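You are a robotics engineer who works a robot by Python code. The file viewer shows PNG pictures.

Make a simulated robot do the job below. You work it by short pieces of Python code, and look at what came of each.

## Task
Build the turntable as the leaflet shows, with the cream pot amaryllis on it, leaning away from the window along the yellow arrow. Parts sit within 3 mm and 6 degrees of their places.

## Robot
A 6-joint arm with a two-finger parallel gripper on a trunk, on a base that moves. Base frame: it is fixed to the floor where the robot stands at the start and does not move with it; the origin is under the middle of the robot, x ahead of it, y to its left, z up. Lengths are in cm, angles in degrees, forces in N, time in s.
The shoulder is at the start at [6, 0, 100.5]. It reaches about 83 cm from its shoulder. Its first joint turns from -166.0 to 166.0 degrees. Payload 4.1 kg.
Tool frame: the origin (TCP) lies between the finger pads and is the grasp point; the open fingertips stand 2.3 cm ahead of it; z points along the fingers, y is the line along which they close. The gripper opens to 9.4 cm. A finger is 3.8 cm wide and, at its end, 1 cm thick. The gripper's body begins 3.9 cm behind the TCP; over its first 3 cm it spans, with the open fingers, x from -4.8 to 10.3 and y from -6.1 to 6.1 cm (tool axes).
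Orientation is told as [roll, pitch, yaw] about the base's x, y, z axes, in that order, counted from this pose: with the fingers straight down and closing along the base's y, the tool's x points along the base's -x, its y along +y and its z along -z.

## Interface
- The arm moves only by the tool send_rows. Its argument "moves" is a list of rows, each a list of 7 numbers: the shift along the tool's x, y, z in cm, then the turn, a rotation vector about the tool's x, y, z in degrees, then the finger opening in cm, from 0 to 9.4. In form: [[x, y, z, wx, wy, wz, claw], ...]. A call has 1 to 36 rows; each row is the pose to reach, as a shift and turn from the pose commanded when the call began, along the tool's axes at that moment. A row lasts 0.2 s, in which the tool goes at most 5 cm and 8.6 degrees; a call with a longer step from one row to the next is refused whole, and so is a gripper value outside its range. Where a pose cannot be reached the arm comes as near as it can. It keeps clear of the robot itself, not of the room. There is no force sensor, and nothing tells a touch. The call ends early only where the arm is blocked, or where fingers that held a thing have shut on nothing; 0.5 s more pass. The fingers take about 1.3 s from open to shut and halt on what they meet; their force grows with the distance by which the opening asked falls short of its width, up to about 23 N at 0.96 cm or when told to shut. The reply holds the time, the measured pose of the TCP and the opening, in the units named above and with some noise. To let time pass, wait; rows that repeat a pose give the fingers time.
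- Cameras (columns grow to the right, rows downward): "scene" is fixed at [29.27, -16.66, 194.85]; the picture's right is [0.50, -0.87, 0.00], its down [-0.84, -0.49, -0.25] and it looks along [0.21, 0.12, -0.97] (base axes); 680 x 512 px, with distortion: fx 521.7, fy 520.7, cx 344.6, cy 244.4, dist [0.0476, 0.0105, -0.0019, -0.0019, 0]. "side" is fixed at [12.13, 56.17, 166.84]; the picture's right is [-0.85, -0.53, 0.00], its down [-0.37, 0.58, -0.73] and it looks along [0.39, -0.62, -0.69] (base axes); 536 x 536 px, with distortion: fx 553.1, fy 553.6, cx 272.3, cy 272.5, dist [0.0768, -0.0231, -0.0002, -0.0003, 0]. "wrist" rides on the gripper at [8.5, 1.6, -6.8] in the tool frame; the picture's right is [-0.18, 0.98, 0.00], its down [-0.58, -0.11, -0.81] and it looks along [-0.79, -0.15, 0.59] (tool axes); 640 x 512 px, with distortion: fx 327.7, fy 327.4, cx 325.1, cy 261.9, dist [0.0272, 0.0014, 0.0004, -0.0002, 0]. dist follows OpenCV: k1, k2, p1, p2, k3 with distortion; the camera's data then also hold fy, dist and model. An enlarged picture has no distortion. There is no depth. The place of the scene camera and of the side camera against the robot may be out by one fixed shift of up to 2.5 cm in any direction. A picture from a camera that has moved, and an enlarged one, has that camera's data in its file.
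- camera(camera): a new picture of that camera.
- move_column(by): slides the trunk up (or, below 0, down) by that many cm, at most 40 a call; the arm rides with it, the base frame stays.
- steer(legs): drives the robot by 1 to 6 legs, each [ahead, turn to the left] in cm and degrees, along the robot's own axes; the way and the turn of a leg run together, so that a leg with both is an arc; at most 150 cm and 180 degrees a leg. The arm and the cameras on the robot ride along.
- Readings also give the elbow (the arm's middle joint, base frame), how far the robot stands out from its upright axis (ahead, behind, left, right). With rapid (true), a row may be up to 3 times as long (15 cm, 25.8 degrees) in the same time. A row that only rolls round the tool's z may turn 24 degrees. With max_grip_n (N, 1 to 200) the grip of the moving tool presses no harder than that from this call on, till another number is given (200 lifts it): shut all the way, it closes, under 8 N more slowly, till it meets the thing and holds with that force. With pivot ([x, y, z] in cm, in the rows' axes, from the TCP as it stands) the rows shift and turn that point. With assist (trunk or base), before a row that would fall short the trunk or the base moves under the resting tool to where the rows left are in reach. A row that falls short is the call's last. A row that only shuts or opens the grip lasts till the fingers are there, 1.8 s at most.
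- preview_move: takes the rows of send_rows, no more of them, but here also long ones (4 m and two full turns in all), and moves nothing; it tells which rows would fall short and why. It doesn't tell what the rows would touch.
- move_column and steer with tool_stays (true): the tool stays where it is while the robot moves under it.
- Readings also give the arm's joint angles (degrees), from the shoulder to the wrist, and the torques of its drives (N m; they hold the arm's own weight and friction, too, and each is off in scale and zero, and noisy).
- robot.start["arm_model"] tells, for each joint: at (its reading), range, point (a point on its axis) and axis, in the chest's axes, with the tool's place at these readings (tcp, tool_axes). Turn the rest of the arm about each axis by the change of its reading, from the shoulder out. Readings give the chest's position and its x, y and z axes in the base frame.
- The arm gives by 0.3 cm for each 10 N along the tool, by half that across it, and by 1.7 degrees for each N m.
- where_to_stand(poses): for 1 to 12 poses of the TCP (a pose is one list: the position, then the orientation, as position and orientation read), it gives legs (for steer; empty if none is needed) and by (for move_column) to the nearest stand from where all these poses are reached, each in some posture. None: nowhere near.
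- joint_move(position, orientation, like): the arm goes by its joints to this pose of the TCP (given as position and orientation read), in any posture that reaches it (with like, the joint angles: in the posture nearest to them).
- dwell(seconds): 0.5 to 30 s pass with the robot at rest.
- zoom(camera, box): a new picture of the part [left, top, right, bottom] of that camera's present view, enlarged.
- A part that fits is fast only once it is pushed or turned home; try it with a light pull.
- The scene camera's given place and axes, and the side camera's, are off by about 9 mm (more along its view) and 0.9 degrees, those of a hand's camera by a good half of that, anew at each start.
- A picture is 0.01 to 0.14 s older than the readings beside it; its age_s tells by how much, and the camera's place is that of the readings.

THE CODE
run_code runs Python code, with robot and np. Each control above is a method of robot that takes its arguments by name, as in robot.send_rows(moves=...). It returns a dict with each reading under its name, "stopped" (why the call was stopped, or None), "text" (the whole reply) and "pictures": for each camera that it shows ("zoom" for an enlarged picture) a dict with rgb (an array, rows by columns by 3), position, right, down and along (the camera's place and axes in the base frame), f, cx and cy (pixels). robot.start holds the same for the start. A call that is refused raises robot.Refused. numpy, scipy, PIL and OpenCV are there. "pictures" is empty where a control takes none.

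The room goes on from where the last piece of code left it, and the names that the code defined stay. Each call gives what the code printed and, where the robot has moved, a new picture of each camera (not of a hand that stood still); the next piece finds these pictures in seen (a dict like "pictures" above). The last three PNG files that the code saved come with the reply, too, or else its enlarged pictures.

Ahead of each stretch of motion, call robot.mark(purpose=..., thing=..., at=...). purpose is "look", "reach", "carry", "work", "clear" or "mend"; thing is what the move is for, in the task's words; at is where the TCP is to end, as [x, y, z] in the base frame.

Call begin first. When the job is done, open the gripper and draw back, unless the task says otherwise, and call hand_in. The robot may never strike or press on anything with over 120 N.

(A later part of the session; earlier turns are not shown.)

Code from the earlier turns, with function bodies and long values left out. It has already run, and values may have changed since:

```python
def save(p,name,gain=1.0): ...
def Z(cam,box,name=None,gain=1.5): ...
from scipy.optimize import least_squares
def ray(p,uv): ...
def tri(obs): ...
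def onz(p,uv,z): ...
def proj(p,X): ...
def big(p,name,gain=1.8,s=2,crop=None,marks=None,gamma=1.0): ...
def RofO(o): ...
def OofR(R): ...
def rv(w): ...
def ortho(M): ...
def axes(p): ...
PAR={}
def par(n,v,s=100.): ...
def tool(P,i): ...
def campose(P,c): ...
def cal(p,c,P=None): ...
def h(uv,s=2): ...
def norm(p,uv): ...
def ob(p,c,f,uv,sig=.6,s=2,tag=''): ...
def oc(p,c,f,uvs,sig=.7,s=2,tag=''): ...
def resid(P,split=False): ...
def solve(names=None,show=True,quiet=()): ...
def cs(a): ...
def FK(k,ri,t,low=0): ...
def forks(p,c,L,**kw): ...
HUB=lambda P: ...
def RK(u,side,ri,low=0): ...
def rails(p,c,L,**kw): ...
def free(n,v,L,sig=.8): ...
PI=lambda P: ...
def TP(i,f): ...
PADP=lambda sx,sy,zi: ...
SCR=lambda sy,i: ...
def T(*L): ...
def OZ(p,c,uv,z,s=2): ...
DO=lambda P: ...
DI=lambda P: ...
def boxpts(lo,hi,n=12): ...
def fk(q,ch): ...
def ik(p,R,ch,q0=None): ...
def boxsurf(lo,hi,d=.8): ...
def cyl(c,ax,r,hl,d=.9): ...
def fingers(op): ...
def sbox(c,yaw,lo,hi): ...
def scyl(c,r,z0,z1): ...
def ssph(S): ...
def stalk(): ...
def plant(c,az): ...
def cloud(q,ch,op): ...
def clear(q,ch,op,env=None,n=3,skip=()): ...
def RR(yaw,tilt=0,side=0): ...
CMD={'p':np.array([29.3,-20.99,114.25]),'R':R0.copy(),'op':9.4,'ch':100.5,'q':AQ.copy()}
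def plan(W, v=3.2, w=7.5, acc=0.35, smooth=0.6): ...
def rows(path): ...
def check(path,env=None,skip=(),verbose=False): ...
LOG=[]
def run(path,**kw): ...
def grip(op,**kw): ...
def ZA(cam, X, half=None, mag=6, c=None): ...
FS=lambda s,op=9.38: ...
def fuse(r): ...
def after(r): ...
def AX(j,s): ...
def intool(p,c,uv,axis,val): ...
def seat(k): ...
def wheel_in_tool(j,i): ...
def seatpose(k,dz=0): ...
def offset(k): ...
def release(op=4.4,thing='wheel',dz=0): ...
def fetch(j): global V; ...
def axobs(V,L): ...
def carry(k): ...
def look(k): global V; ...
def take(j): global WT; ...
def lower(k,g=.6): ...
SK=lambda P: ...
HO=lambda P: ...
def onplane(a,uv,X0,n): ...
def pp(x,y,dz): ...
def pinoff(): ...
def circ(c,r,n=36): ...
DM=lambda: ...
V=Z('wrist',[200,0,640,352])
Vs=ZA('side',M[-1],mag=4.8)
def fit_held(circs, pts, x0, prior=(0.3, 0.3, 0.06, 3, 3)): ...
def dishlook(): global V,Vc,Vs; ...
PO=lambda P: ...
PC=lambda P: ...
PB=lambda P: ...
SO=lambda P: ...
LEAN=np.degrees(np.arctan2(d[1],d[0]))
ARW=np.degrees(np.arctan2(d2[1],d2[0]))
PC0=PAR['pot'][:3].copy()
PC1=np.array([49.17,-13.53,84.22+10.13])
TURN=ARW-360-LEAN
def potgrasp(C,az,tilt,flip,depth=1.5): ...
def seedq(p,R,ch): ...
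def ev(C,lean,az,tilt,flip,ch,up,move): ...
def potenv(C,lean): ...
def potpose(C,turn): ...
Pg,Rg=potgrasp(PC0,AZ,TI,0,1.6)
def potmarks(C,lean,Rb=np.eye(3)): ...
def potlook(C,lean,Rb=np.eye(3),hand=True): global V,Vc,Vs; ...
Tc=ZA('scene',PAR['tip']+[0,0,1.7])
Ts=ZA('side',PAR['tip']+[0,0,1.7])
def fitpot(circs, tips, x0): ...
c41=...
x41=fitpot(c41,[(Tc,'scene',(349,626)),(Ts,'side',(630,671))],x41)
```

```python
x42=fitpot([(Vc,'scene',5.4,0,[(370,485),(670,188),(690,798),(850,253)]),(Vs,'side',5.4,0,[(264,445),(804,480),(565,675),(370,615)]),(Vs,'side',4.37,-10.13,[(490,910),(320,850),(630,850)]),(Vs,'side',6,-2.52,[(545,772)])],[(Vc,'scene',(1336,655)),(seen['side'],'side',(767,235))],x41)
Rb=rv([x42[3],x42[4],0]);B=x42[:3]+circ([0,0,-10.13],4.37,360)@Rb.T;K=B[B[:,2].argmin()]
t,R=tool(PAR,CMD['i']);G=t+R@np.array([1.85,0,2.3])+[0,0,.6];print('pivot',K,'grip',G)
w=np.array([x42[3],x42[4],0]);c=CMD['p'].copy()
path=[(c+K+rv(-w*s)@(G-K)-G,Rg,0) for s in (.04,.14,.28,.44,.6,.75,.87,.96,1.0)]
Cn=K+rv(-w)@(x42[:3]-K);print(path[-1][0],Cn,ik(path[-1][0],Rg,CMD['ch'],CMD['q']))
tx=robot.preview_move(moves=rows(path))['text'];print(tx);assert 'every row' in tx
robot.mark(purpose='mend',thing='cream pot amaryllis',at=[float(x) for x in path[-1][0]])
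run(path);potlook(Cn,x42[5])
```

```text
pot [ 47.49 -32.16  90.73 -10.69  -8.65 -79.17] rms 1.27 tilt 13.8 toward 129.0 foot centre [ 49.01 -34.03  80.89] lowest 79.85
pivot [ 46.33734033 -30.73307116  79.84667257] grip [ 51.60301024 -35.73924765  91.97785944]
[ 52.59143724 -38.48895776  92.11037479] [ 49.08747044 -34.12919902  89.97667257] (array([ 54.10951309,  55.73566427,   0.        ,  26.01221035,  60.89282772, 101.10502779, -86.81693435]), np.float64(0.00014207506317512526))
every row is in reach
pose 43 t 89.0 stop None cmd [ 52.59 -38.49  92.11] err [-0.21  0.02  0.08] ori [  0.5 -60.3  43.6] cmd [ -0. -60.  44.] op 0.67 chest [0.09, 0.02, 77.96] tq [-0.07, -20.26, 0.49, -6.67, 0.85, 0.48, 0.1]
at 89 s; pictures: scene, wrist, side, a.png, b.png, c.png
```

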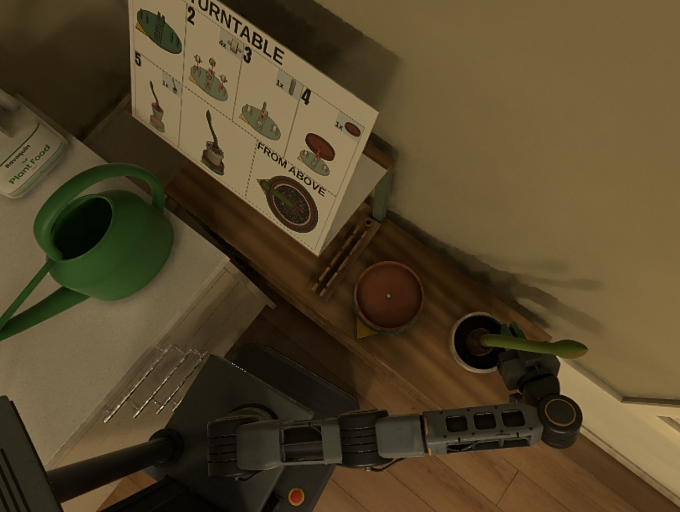

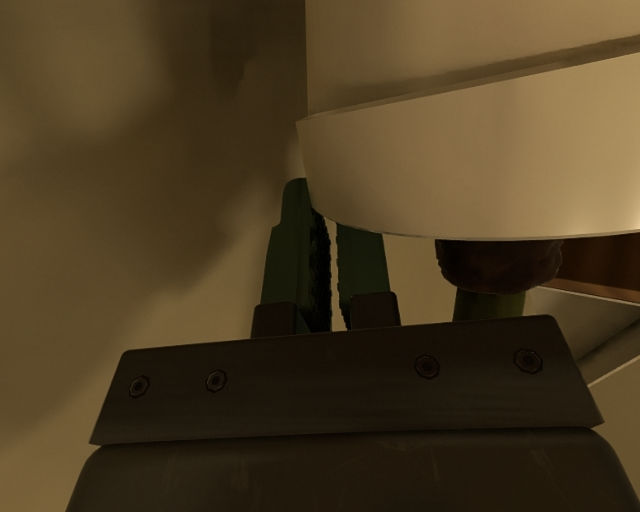

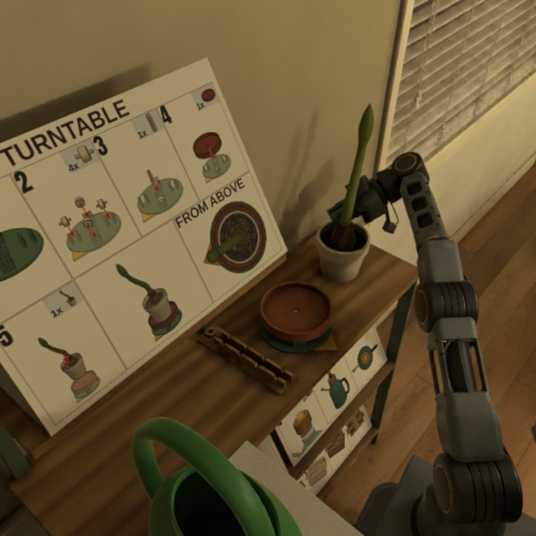

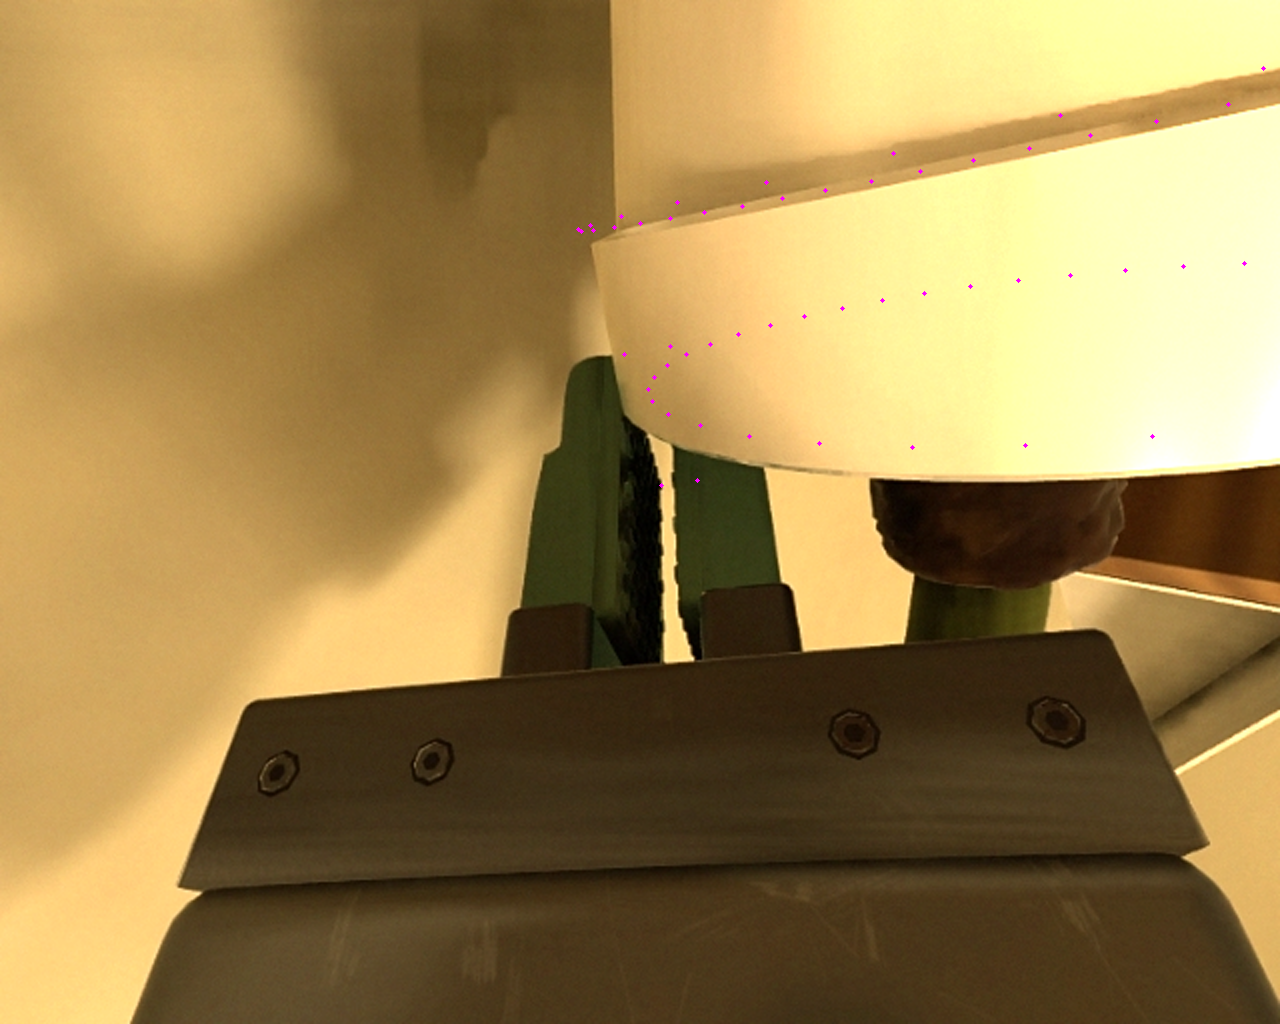

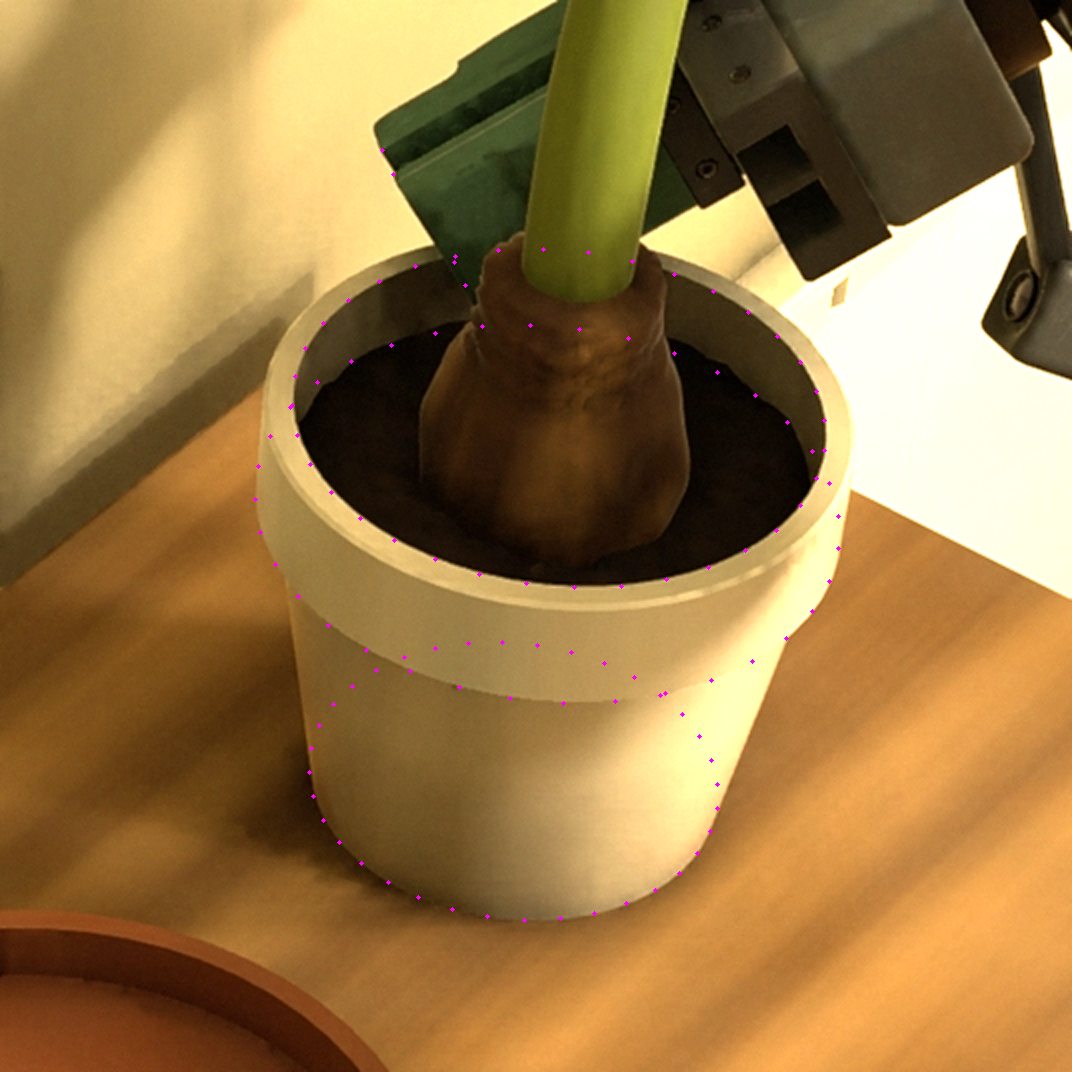

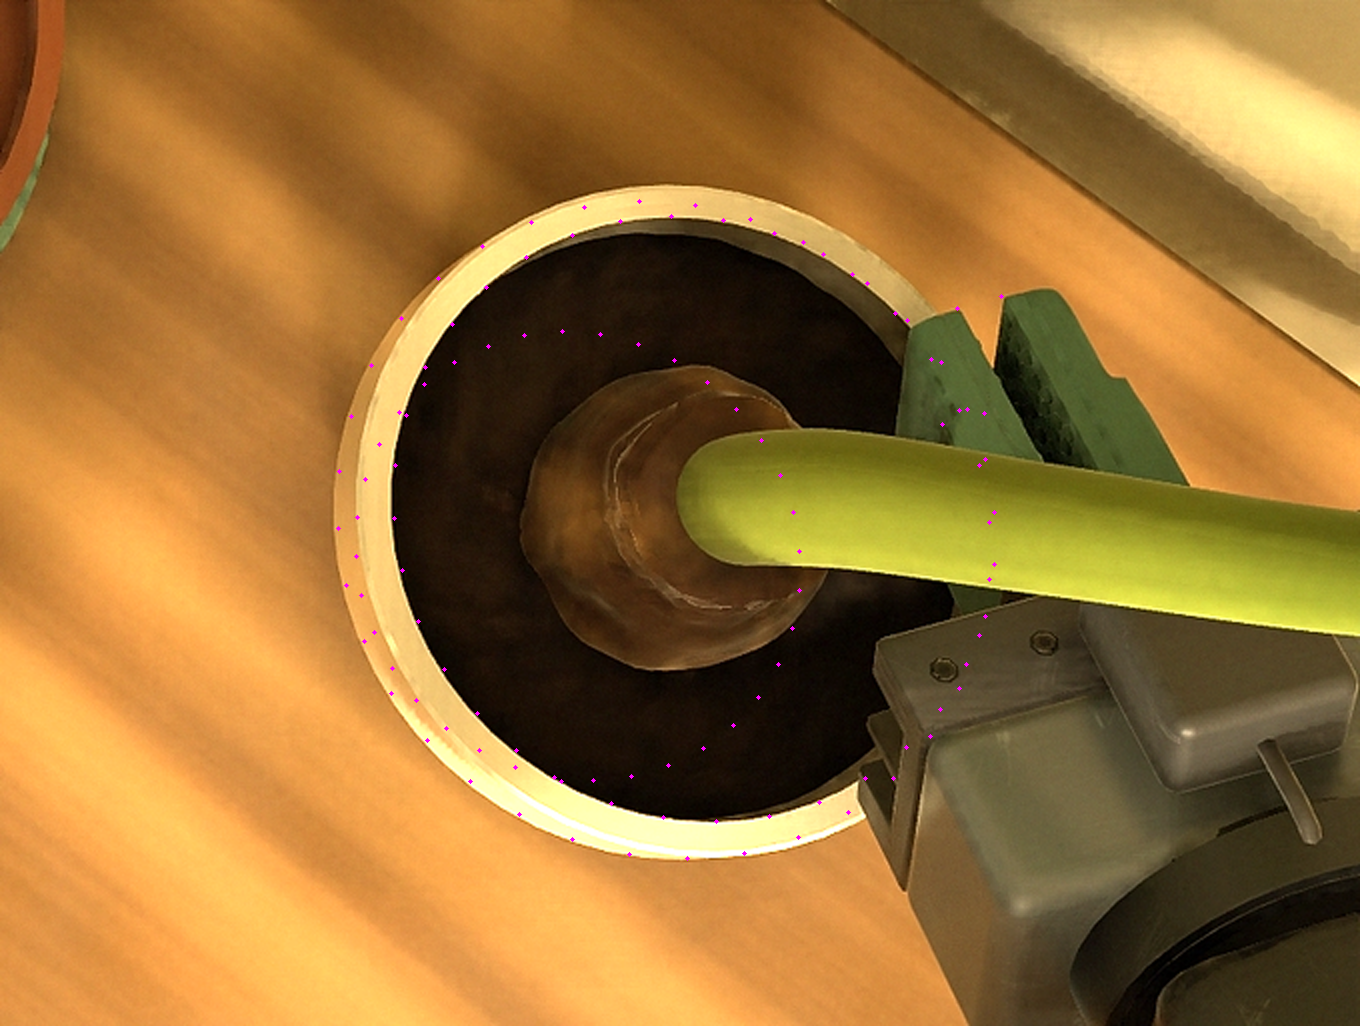

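```python
grip(2.2)
potlook(Cn,x42[5]);tp=Cn+cs(x42[5])*9.62+[0,0,27.3];Tc=ZA('scene',tp);Ts=ZA('side',tp)
big(Tc,'a.png',2,marks=proj(cal(Tc,'scene'),tp));big(Ts,'b.png',2,marks=proj(cal(Ts,'side'),tp))
C0=np.array([49.05,-34.12,90.08]);L0=-79.2
def spread(C,yaw,tilt,depth=1.55):
    R=RR(yaw,tilt);a=np.radians(tilt);low=R@np.array([1.85,0,2.3]);ur=-depth*np.tan(a);uf=depth/np.tan(a)
    u0=(uf**2-ur**2-4.04)/(2*(uf-ur));Y=np.sqrt(5.4**2-(ur-u0)**2)
    return C-cs(yaw)*u0-low-[0,0,depth],R,2*(Y-1.4)
for ch in (78,86):
  for tilt in (58,62,65):
    for yaw in (40,47,54,61):
        p,R,op=spread(C0,yaw,tilt);q,e=ik(p,R,ch,[55,42,0,52,63,97,-98]);a=clear(q,ch,op,potenv(C0,L0),2,skip=[('fing','pot')])
        q2,e2=ik(p+[0,0,6],R,ch,q);q4,e4=ik(p-R[:,2]*5,R,ch,q)
        C=PC1+[0,0,1.0];p,R,op=spread(C,yaw+ARW-360-L0,tilt);q3,e=ik(p,R,ch,[0,0,0,110,-65,65,95]);b=clear(q3,ch,op,potenv(C,ARW),2,skip=[(a,b) for a in('fing','body','cam') for b in('pot','plant')])
        print(ch,tilt,yaw,round(op,2),q.round(0),q2[[3,5]].round(0),q4[[3,5]].round(0),a,q3.round(0),b)
```

```text
pose 44 t 90.1 stop None cmd [ 52.59 -38.49  92.11] err [-0.12  0.08 -0.13] ori [ -0.5 -60.2  44.5] cmd [ -0. -60.  44.] op 2.19 chest [0.09, 0.04, 77.95] tq [0.36, -20.58, 0.28, -7.01, 0.95, -0.08, 0.06]
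78 58 40 7.76 [ 54.  33.   0.  66.  58.  89. -99.] [54. 94.] [59. 95.] [(0.2, 'body', 'plant'), (1.1, 'body', 'pot')] [ -0.   1.   0. 100. -60.  67.  89.] [(-0.8, 'wr', 'shelf'), (1.0, 'wr', 'leaflet')]
78 58 47 7.76 [  54.   37.    0.   59.   57.   96. -101.] [ 46. 102.] [ 49. 103.] [(0.1, 'body', 'plant'), (1.1, 'body', 'pot')] [  1.  -2.   0. 104. -60.  59.  85.] [(-0.3, 'wr', 'shelf'), (1.4, 'wr', 'leaflet')]
78 58 54 7.76 [  53.   42.    0.   51.   56.  103. -102.] [ 34. 110.] [ 35. 111.] [(-0.0, 'body', 'plant'), (1.1, 'body', 'pot')] [  2.  -5.   0. 107. -59.  52.  80.] [(0.9, 'wr', 'shelf'), (1.9, 'wr', 'leaflet')]
78 58 61 7.76 [  53.   48.    0.   41.   56.  110. -102.] [ 13. 119.] [ 13. 121.] [(-0.1, 'body', 'plant'), (1.1, 'body', 'pot')] [  4.  -7.   0. 109. -56.  45.  74.] [(2.7, 'wr', 'shelf'), (3.4, 'wr', 'leaflet')]
78 62 40 7.67 [  54.   33.    0.   67.   62.   89. -101.] [57. 94.] [61. 95.] [(0.6, 'body', 'plant'), (0.7, 'body', 'pot')] [ -1.   1.   0. 103. -65.  66.  93.] [(0.3, 'wr', 'shelf'), (2.1, 'fore', 'shelf')]
78 62 47 7.67 [  54.   38.    0.   60.   61.   96. -102.] [ 48. 101.] [ 51. 103.] [(0.6, 'body', 'plant'), (0.7, 'body', 'pot')] [  0.  -2.   0. 106. -65.  59.  90.] [(0.7, 'wr', 'shelf'), (2.6, 'wr', 'leaflet')]
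78 62 54 7.67 [  54.   42.    0.   52.   60.  103. -103.] [ 37. 109.] [ 38. 111.] [(0.4, 'body', 'plant'), (0.7, 'body', 'pot')] [  2.  -5.   0. 109. -65.  51.  86.] [(1.4, 'wr', 'shelf'), (3.1, 'wr', 'leaflet')]
78 62 61 7.67 [  53.   48.    0.   42.   60.  111. -102.] [ 13. 119.] [ 13. 121.] [(0.3, 'body', 'plant'), (0.7, 'body', 'pot')] [  4.  -7.   0. 111. -64.  43.  81.] [(2.7, 'wr', 'shelf'), (3.9, 'wr', 'leaflet')]
78 65 40 7.56 [  55.   34.    0.   68.   65.   89. -103.] [58. 94.] [63. 95.] [(0.4, 'body', 'pot'), (0.7, 'body', 'plant')] [ -2.   1.   0. 104. -69.  66.  96.] [(1.3, 'wr', 'shelf'), (2.5, 'fore', 'shelf')]
78 65 47 7.56 [  55.   38.    0.   61.   63.   96. -103.] [ 50. 101.] [ 53. 103.] [(0.4, 'body', 'pot'), (0.7, 'body', 'plant')] [ -0.  -2.   0. 107. -70.  59.  93.] [(1.8, 'wr', 'shelf'), (3.7, 'wr', 'leaflet')]
78 65 54 7.56 [  54.   43.    0.   53.   62.  104. -103.] [ 39. 109.] [ 40. 111.] [(0.4, 'body', 'pot'), (0.7, 'body', 'plant')] [  1.  -5.   0. 111. -70.  51.  90.] [(2.4, 'wr', 'shelf'), (3.8, 'cam', 'dish')]
78 65 61 7.56 [  53.   48.    0.   44.   62.  111. -103.] [ 20. 118.] [ 13. 121.] [(0.4, 'body', 'pot'), (0.7, 'body', 'plant')] [  3.  -8.   0. 113. -70.  43.  86.] [(3.2, 'wr', 'shelf'), (3.8, 'cam', 'dish')]
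86 58 40 7.76 [  54.   36.    0.   75.   59.   82. -110.] [68. 87.] [71. 88.] [(0.2, 'body', 'plant'), (1.1, 'body', 'pot')] [ -0.   4.   0. 111. -66.  60. 102.] [(-0.7, 'wr', 'shelf'), (0.8, 'fore', 'shelf')]
86 58 47 7.76 [  54.   39.    0.   69.   56.   89. -111.] [62. 94.] [63. 95.] [(0.1, 'body', 'plant'), (1.1, 'body', 'pot')] [  1.   1.   0. 114. -68.  53. 100.] [(-0.0, 'wr', 'shelf'), (1.5, 'wr', 'leaflet')]
86 58 54 7.76 [  53.   43.    0.   62.   55.   96. -112.] [ 54. 101.] [ 53. 103.] [(-0.0, 'body', 'plant'), (1.1, 'body', 'pot')] [  2.  -1.   0. 117. -69.  46.  96.] [(0.4, 'wr', 'shelf'), (2.1, 'wr', 'leaflet')]
86 58 61 7.76 [  53.   47.    0.   55.   53.  102. -114.] [ 46. 108.] [ 41. 111.] [(-0.1, 'body', 'plant'), (1.1, 'body', 'pot')] [  4.  -4.   0. 120. -70.  38.  92.] [(1.6, 'wr', 'shelf'), (2.9, 'wr', 'leaflet')]
86 62 40 7.67 [  54.   36.    0.   76.   62.   83. -112.] [70. 87.] [72. 89.] [(0.6, 'body', 'plant'), (0.7, 'body', 'pot')] [ -1.   5.   0. 112. -71.  61. 107.] [(0.4, 'wr', 'shelf'), (1.1, 'fore', 'shelf')]
86 62 47 7.67 [  54.   40.    0.   70.   60.   90. -113.] [63. 95.] [64. 96.] [(0.6, 'body', 'plant'), (0.7, 'body', 'pot')] [  0.   2.   0. 116. -74.  54. 105.] [(1.1, 'wr', 'shelf'), (2.7, 'fore', 'shelf')]
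86 62 54 7.67 [  54.   44.    0.   63.   58.   97. -113.] [ 55. 102.] [ 54. 104.] [(0.4, 'body', 'plant'), (0.7, 'body', 'pot')] [  2.  -1.   0. 119. -76.  47. 103.] [(1.9, 'wr', 'shelf'), (3.6, 'wr', 'leaflet')]
86 62 61 7.67 [  53.   48.    0.   55.   56.  104. -114.] [ 47. 109.] [ 41. 112.] [(0.3, 'body', 'plant'), (0.7, 'body', 'pot')] [  4.  -4.   0. 122. -79.  39. 101.] [(2.6, 'wr', 'shelf'), (4.3, 'wr', 'leaflet')]
86 65 40 7.56 [  55.   37.    0.   77.   65.   84. -113.] [71. 88.] [73. 90.] [(0.4, 'body', 'pot'), (0.7, 'body', 'plant')] [ -2.   5.   0. 114. -75.  62. 110.] [(1.4, 'wr', 'shelf'), (1.9, 'fore', 'shelf')]
86 65 47 7.56 [  55.   41.    0.   70.   63.   91. -114.] [64. 95.] [64. 97.] [(0.4, 'body', 'pot'), (0.7, 'body', 'plant')] [ -0.   2.   0. 117. -78.  55. 109.] [(2.2, 'wr', 'shelf'), (3.3, 'fore', 'shelf')]
86 65 54 7.56 [  54.   45.    0.   63.   60.   98. -114.] [ 56. 102.] [ 54. 104.] [(0.4, 'body', 'pot'), (0.7, 'body', 'plant')] [  1.  -1.   0. 120. -82.  48. 108.] [(3.0, 'wr', 'shelf'), (3.8, 'cam', 'dish')]
86 65 61 7.56 [  53.   49.    0.   56.   59.  105. -114.] [ 47. 109.] [ 42. 112.] [(0.4, 'body', 'pot'), (0.7, 'body', 'plant')] [  3.  -3.   0. 123. -85.  40. 107.] [(3.8, 'cam', 'dish'), (3.8, 'wr', 'shelf')]
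at 90 s; pictures: scene, wrist, side, c.png, a.png, b.png
```

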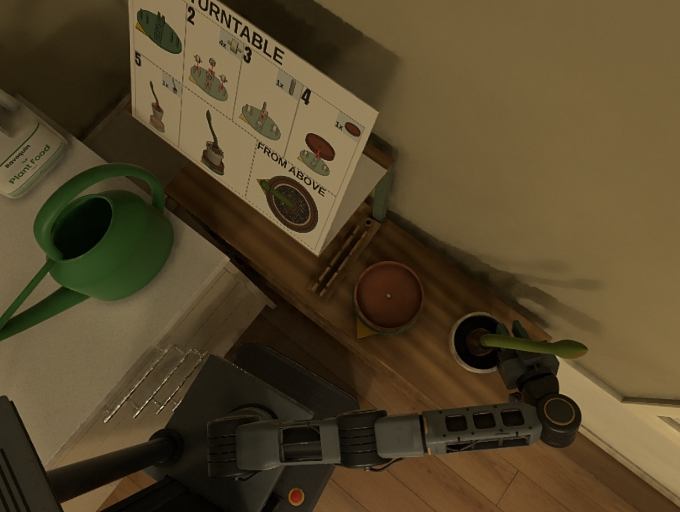

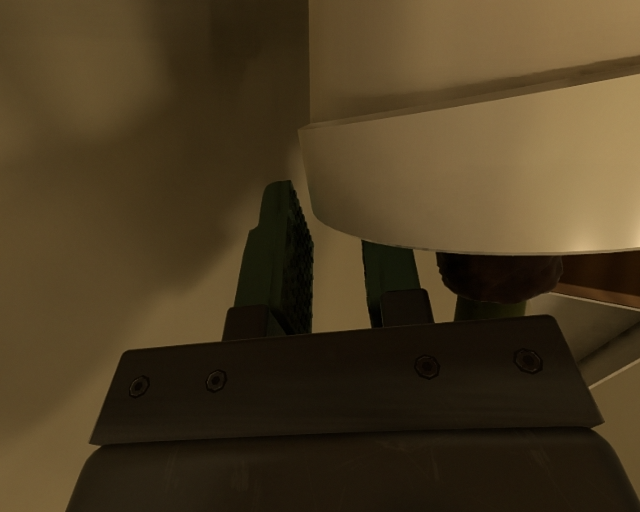

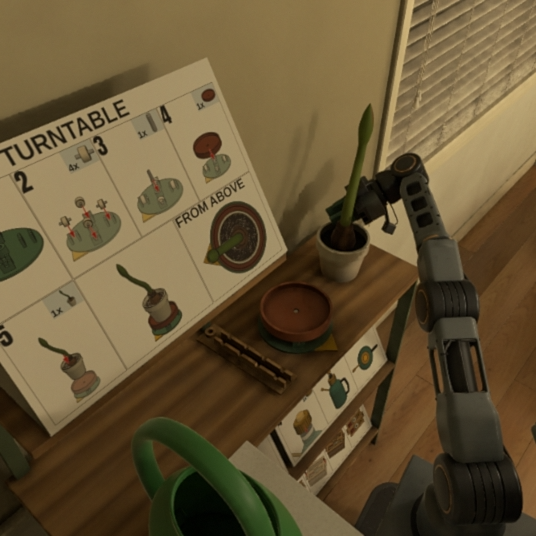

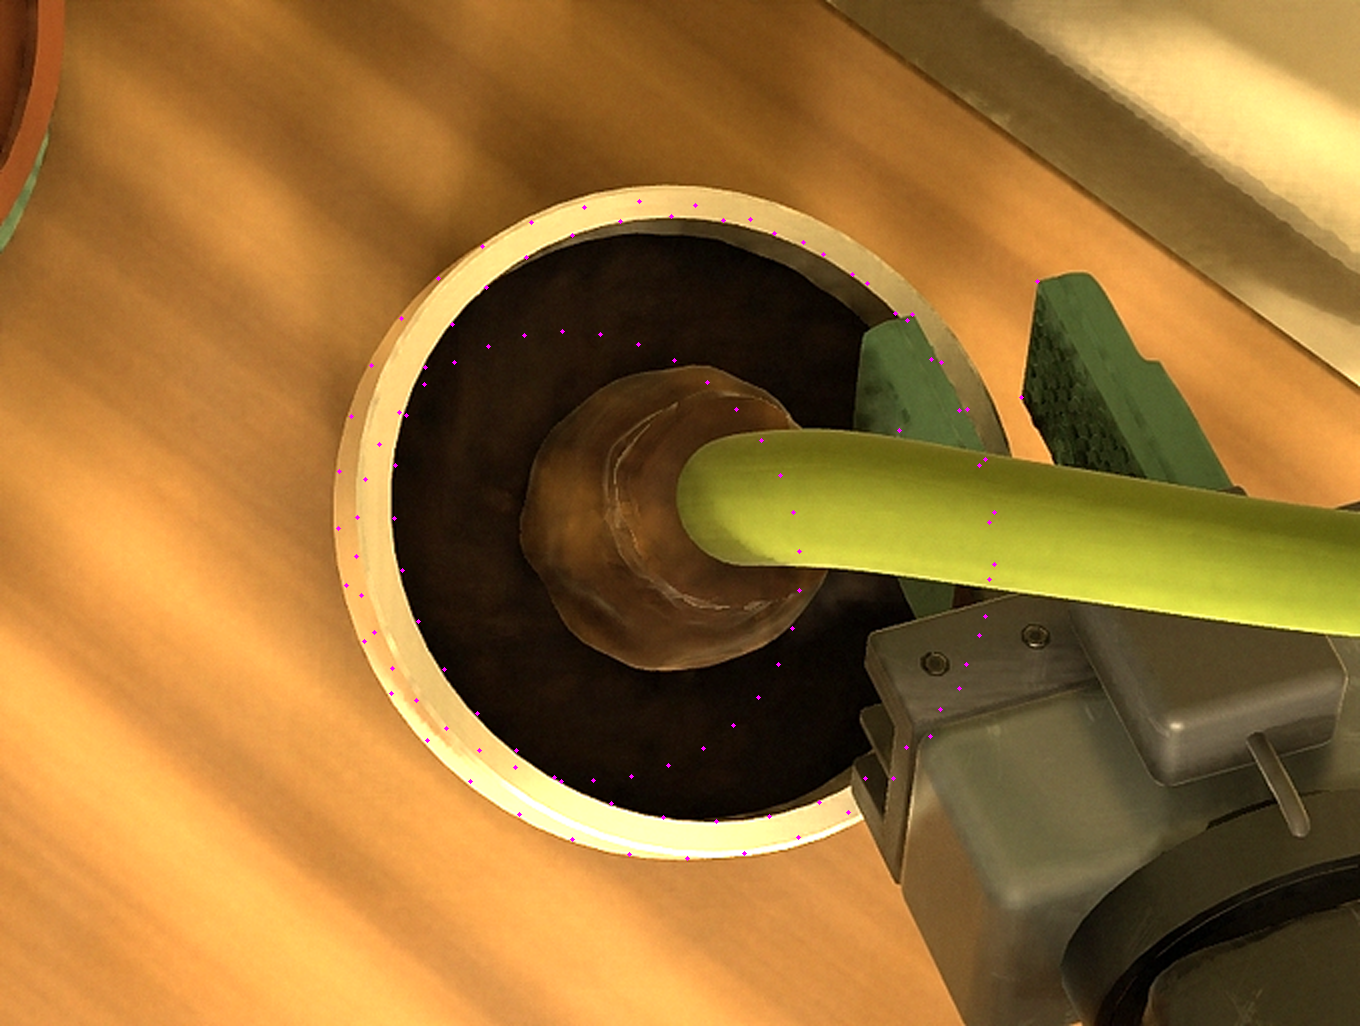

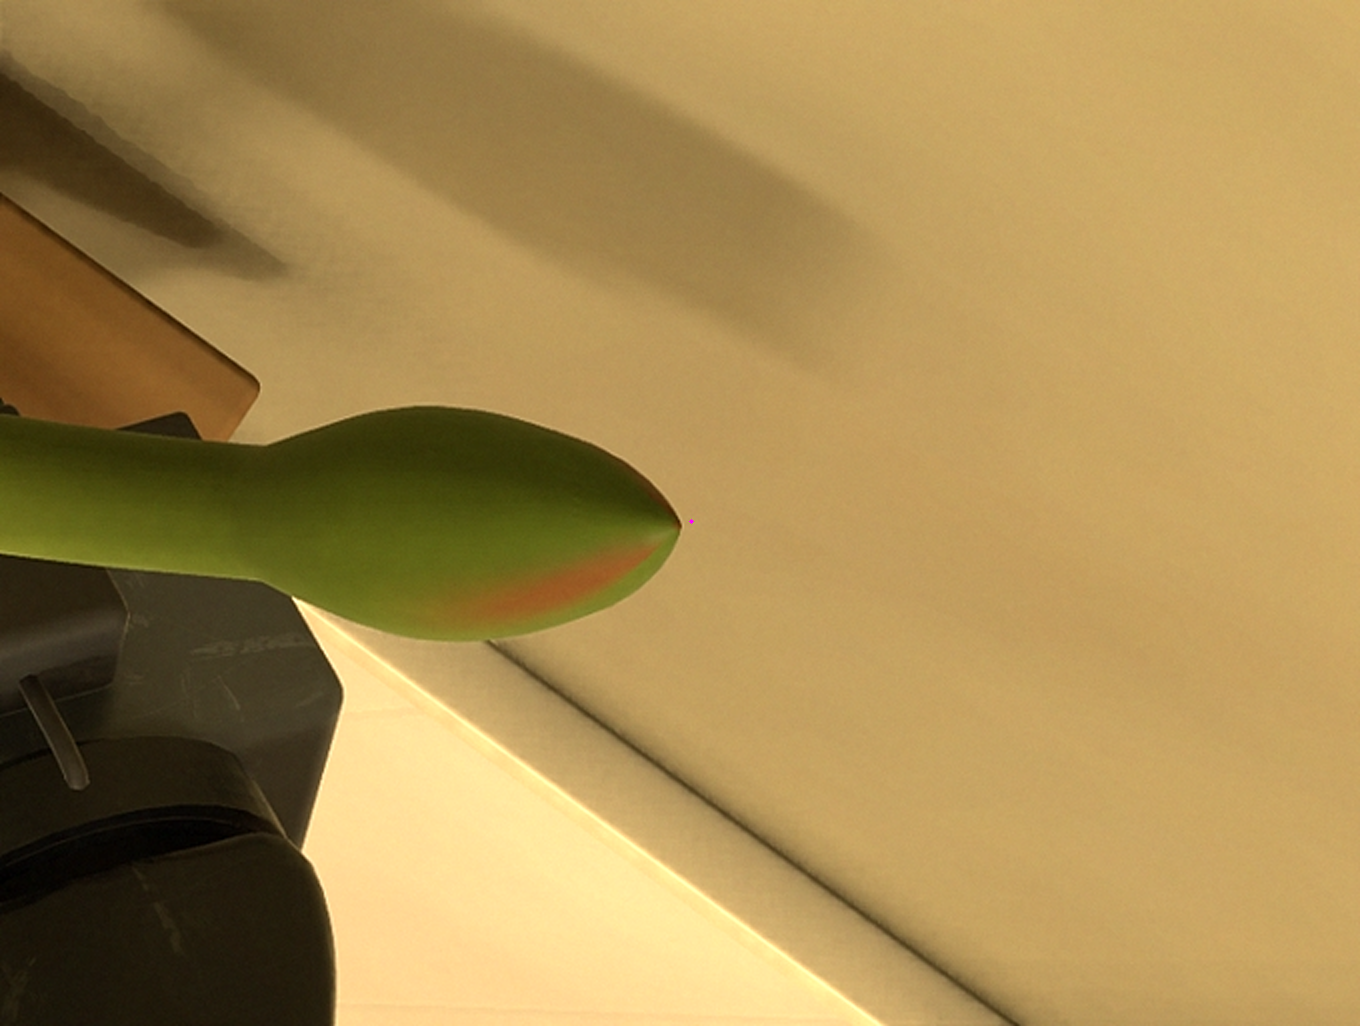

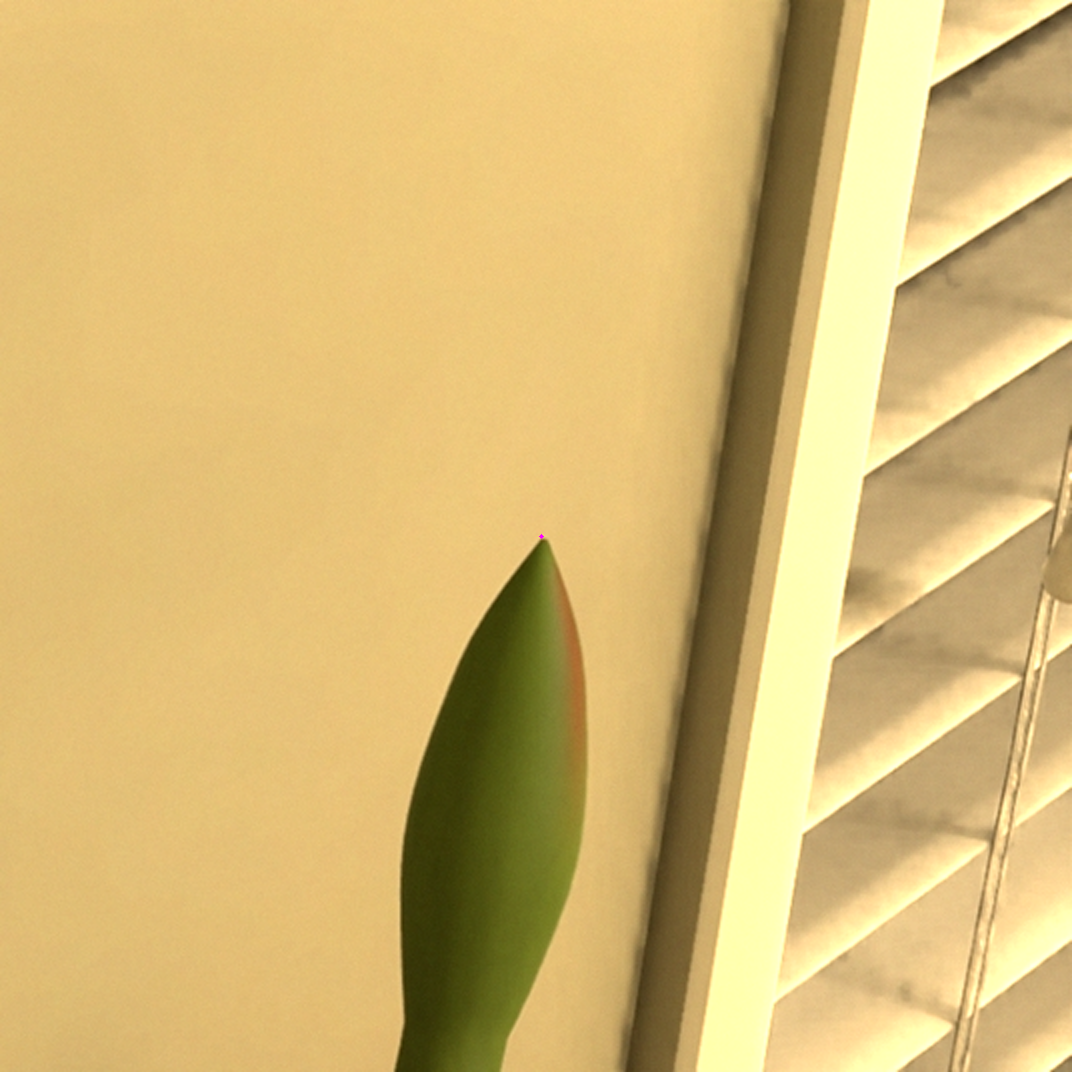

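```python
L0=-79.4;C0=np.array([49.04,-34.1,90.08])
Sg,Rs,ops=spread(C0,52,63.5,1.35);print(Sg,ops)
Sg=Sg-cs(52)*.1;g=Sg+[.12,.0,.08]
E=potenv(C0,L0);c=CMD['p'];Ra=RR(45,62)
q,_=ik(Sg,Rs,CMD['ch'],CMD['q']);print(q.round(0),clear(q,CMD['ch'],6.6,E,5))
pre=g-Rs[:,2]*3.0+[0,0,.3]
W=[(c-Rg[:,2]*1.6+[0,0,.55],RR(43,60),2.2),(c-cs(44)*4.6+cs(134)*1.9+[0,0,1.9],RR(41,61),3.5),(g-Ra[:,2]*6.8,Ra,6.6),(pre,Rs,6.6)]
path=plan(W,v=1.2,w=4,acc=.3,smooth=.4);m=check(path,E,verbose=True);tx=robot.preview_move(moves=rows(path))['text'];print(tx)
```

```text
[ 49.27512886 -33.79904879  91.41188354] 7.776502516419574
[  54.   41.    0.   54.   61.  102. -103.] [(0.4, 'fing', 'pot'), (0.6, 'fing', 'plant'), (0.7, 'body', 'plant'), (0.7, 'body', 'pot'), (2.5, 'cam', 'pot')]
[ 52.5 -38.6  92.2] [ 54.  56.   0.  25.  61. 101. -86.] [(0.6, 'fing', 'pot'), (0.7, 'fing', 'plant'), (1.3, 'body', 'plant')]
[ 52.3 -38.8  92.6] [ 55.  57.   0.  24.  61. 102. -85.] [(0.7, 'fing', 'pot'), (0.9, 'fing', 'plant'), (1.6, 'body', 'plant')]
[ 51.8 -39.2  93.1] [ 55.  58.   0.  20.  62. 103. -84.] [(0.7, 'fing', 'pot'), (1.0, 'fing', 'plant'), (2.0, 'body', 'plant')]
[ 51.  -39.6  93.5] [ 56.  56.   0.  23.  62. 103. -85.] [(0.9, 'fing', 'plant'), (1.0, 'fing', 'pot'), (2.5, 'body', 'plant')]
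[ 49.9 -39.9  93.7] [ 57.  52.   0.  30.  61. 102. -88.] [(0.7, 'fing', 'plant'), (1.0, 'fing', 'pot'), (3.3, 'body', 'plant')]
[ 48.8 -40.1  93.9] [ 58.  50.   0.  34.  61. 101. -89.] [(0.6, 'fing', 'plant'), (1.2, 'fing', 'pot'), (4.2, 'body', 'plant')]
[ 47.8 -40.1  94.1] [ 59.  47.   0.  39.  61. 101. -91.] [(0.7, 'fing', 'plant'), (1.2, 'fing', 'pot'), (4.9, 'body', 'plant')]
[ 46.9 -39.5  94.3] [ 60.  45.   0.  43.  61. 102. -94.] [(0.9, 'fing', 'plant'), (1.4, 'fing', 'pot'), (5.2, 'body', 'plant')]
[ 46.  -38.8  94.5] [ 60.  42.   0.  47.  61. 103. -96.] [(1.6, 'fing', 'pot'), (1.7, 'fing', 'plant'), (5.3, 'body', 'plant')]
[ 45.4 -38.1  94.6] [ 60.  41.   0.  49.  61. 103. -97.] [(1.7, 'fing', 'pot'), (2.6, 'fing', 'plant'), (5.3, 'body', 'plant')]
[ 45.9 -37.5  94.2] [ 59.  41.   0.  49.  61. 104. -98.] [(1.4, 'fing', 'pot'), (2.2, 'fing', 'plant'), (4.6, 'body', 'plant')]
[ 46.7 -36.8  93.7] [ 58.  42.   0.  48.  62. 105. -99.] [(0.9, 'fing', 'pot'), (1.6, 'fing', 'plant'), (3.7, 'body', 'plant')]
[ 47.2 -36.4  93.4] [ 57.  43.   0.  47.  62. 106. -99.] [(0.7, 'fing', 'pot'), (1.2, 'fing', 'plant'), (3.1, 'body', 'plant')]
[ 47.6 -36.1  93.2] [ 57.  44.   0.  47.  62. 106. -99.] [(0.7, 'fing', 'pot'), (0.9, 'fing', 'plant'), (2.7, 'body', 'plant')]
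[ 47.7 -36.   93.1] [ 57.  44.   0.  47.  62. 106. -99.] [(0.7, 'fing', 'pot'), (0.8, 'fing', 'plant'), (2.6, 'body', 'plant')]
15 rows; clear [(0.6, ('fing', 'plant')), (0.6, ('fing', 'pot')), (1.3, ('body', 'plant')), (1.8, ('body', 'pot')), (3.9, ('cam', 'pot'))]
every row is in reach
at 90 s; pictures: scene, wrist, side
```

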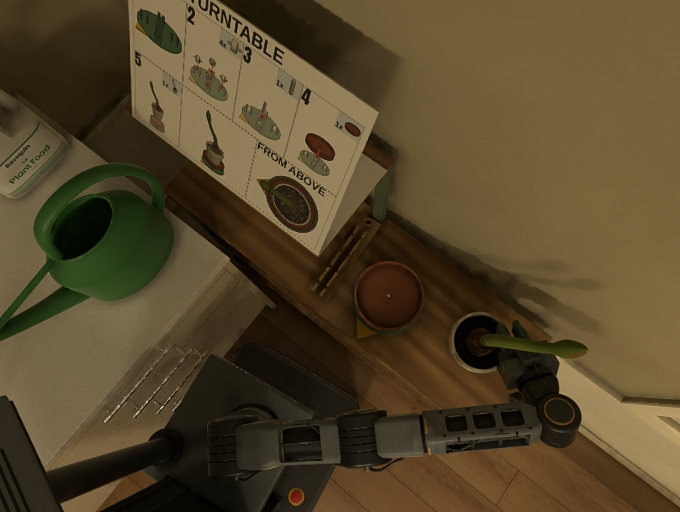

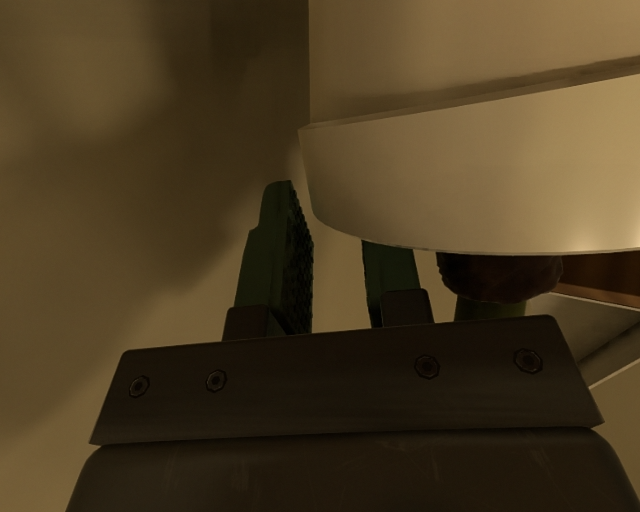

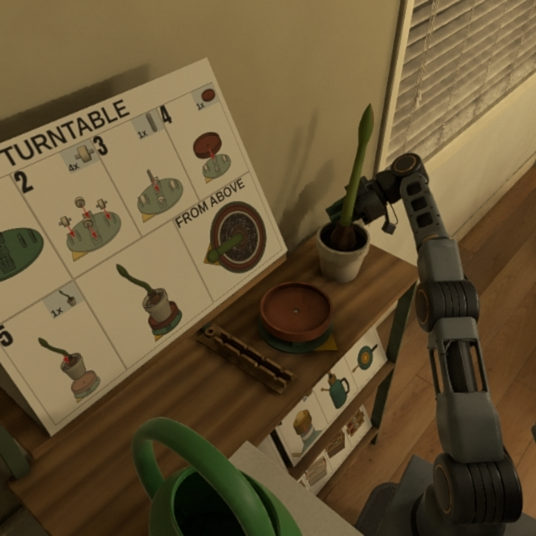

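```python
W=[(c-Rg[:,2]*1.6+[0,0,.55],RR(41,60),2.2),(c-cs(44)*5.2+cs(134)*1.9+[0,0,1.9],RR(39,61),3.5),(g-Ra[:,2]*6.9,Ra,6.6),(pre,Rs,6.6)]
path=plan(W,v=1.2,w=4,acc=.3,smooth=.4);m=check(path,E);assert m>.5
robot.mark(purpose='mend',thing='cream pot amaryllis',at=[float(x) for x in Sg])
run(path);potlook(C0,L0)
```

```text
15 rows; clear [(0.6, ('fing', 'pot')), (0.7, ('fing', 'plant')), (1.3, ('body', 'plant')), (1.8, ('body', 'pot')), (3.8, ('cam', 'pot'))]
pose 45 t 93.4 stop None cmd [ 47.68 -35.99  93.13] err [-0.15  0.09 -0.13] ori [  0.1 -63.6  51.9] cmd [ -0.  -63.5  52. ] op 6.72 chest [0.1, 0.03, 77.95] tq [-0.35, -19.38, 0.61, -7.18, 1.02, 0.33, 0.12]
at 93 s; pictures: scene, wrist, side, a.png, b.png, c.png
```

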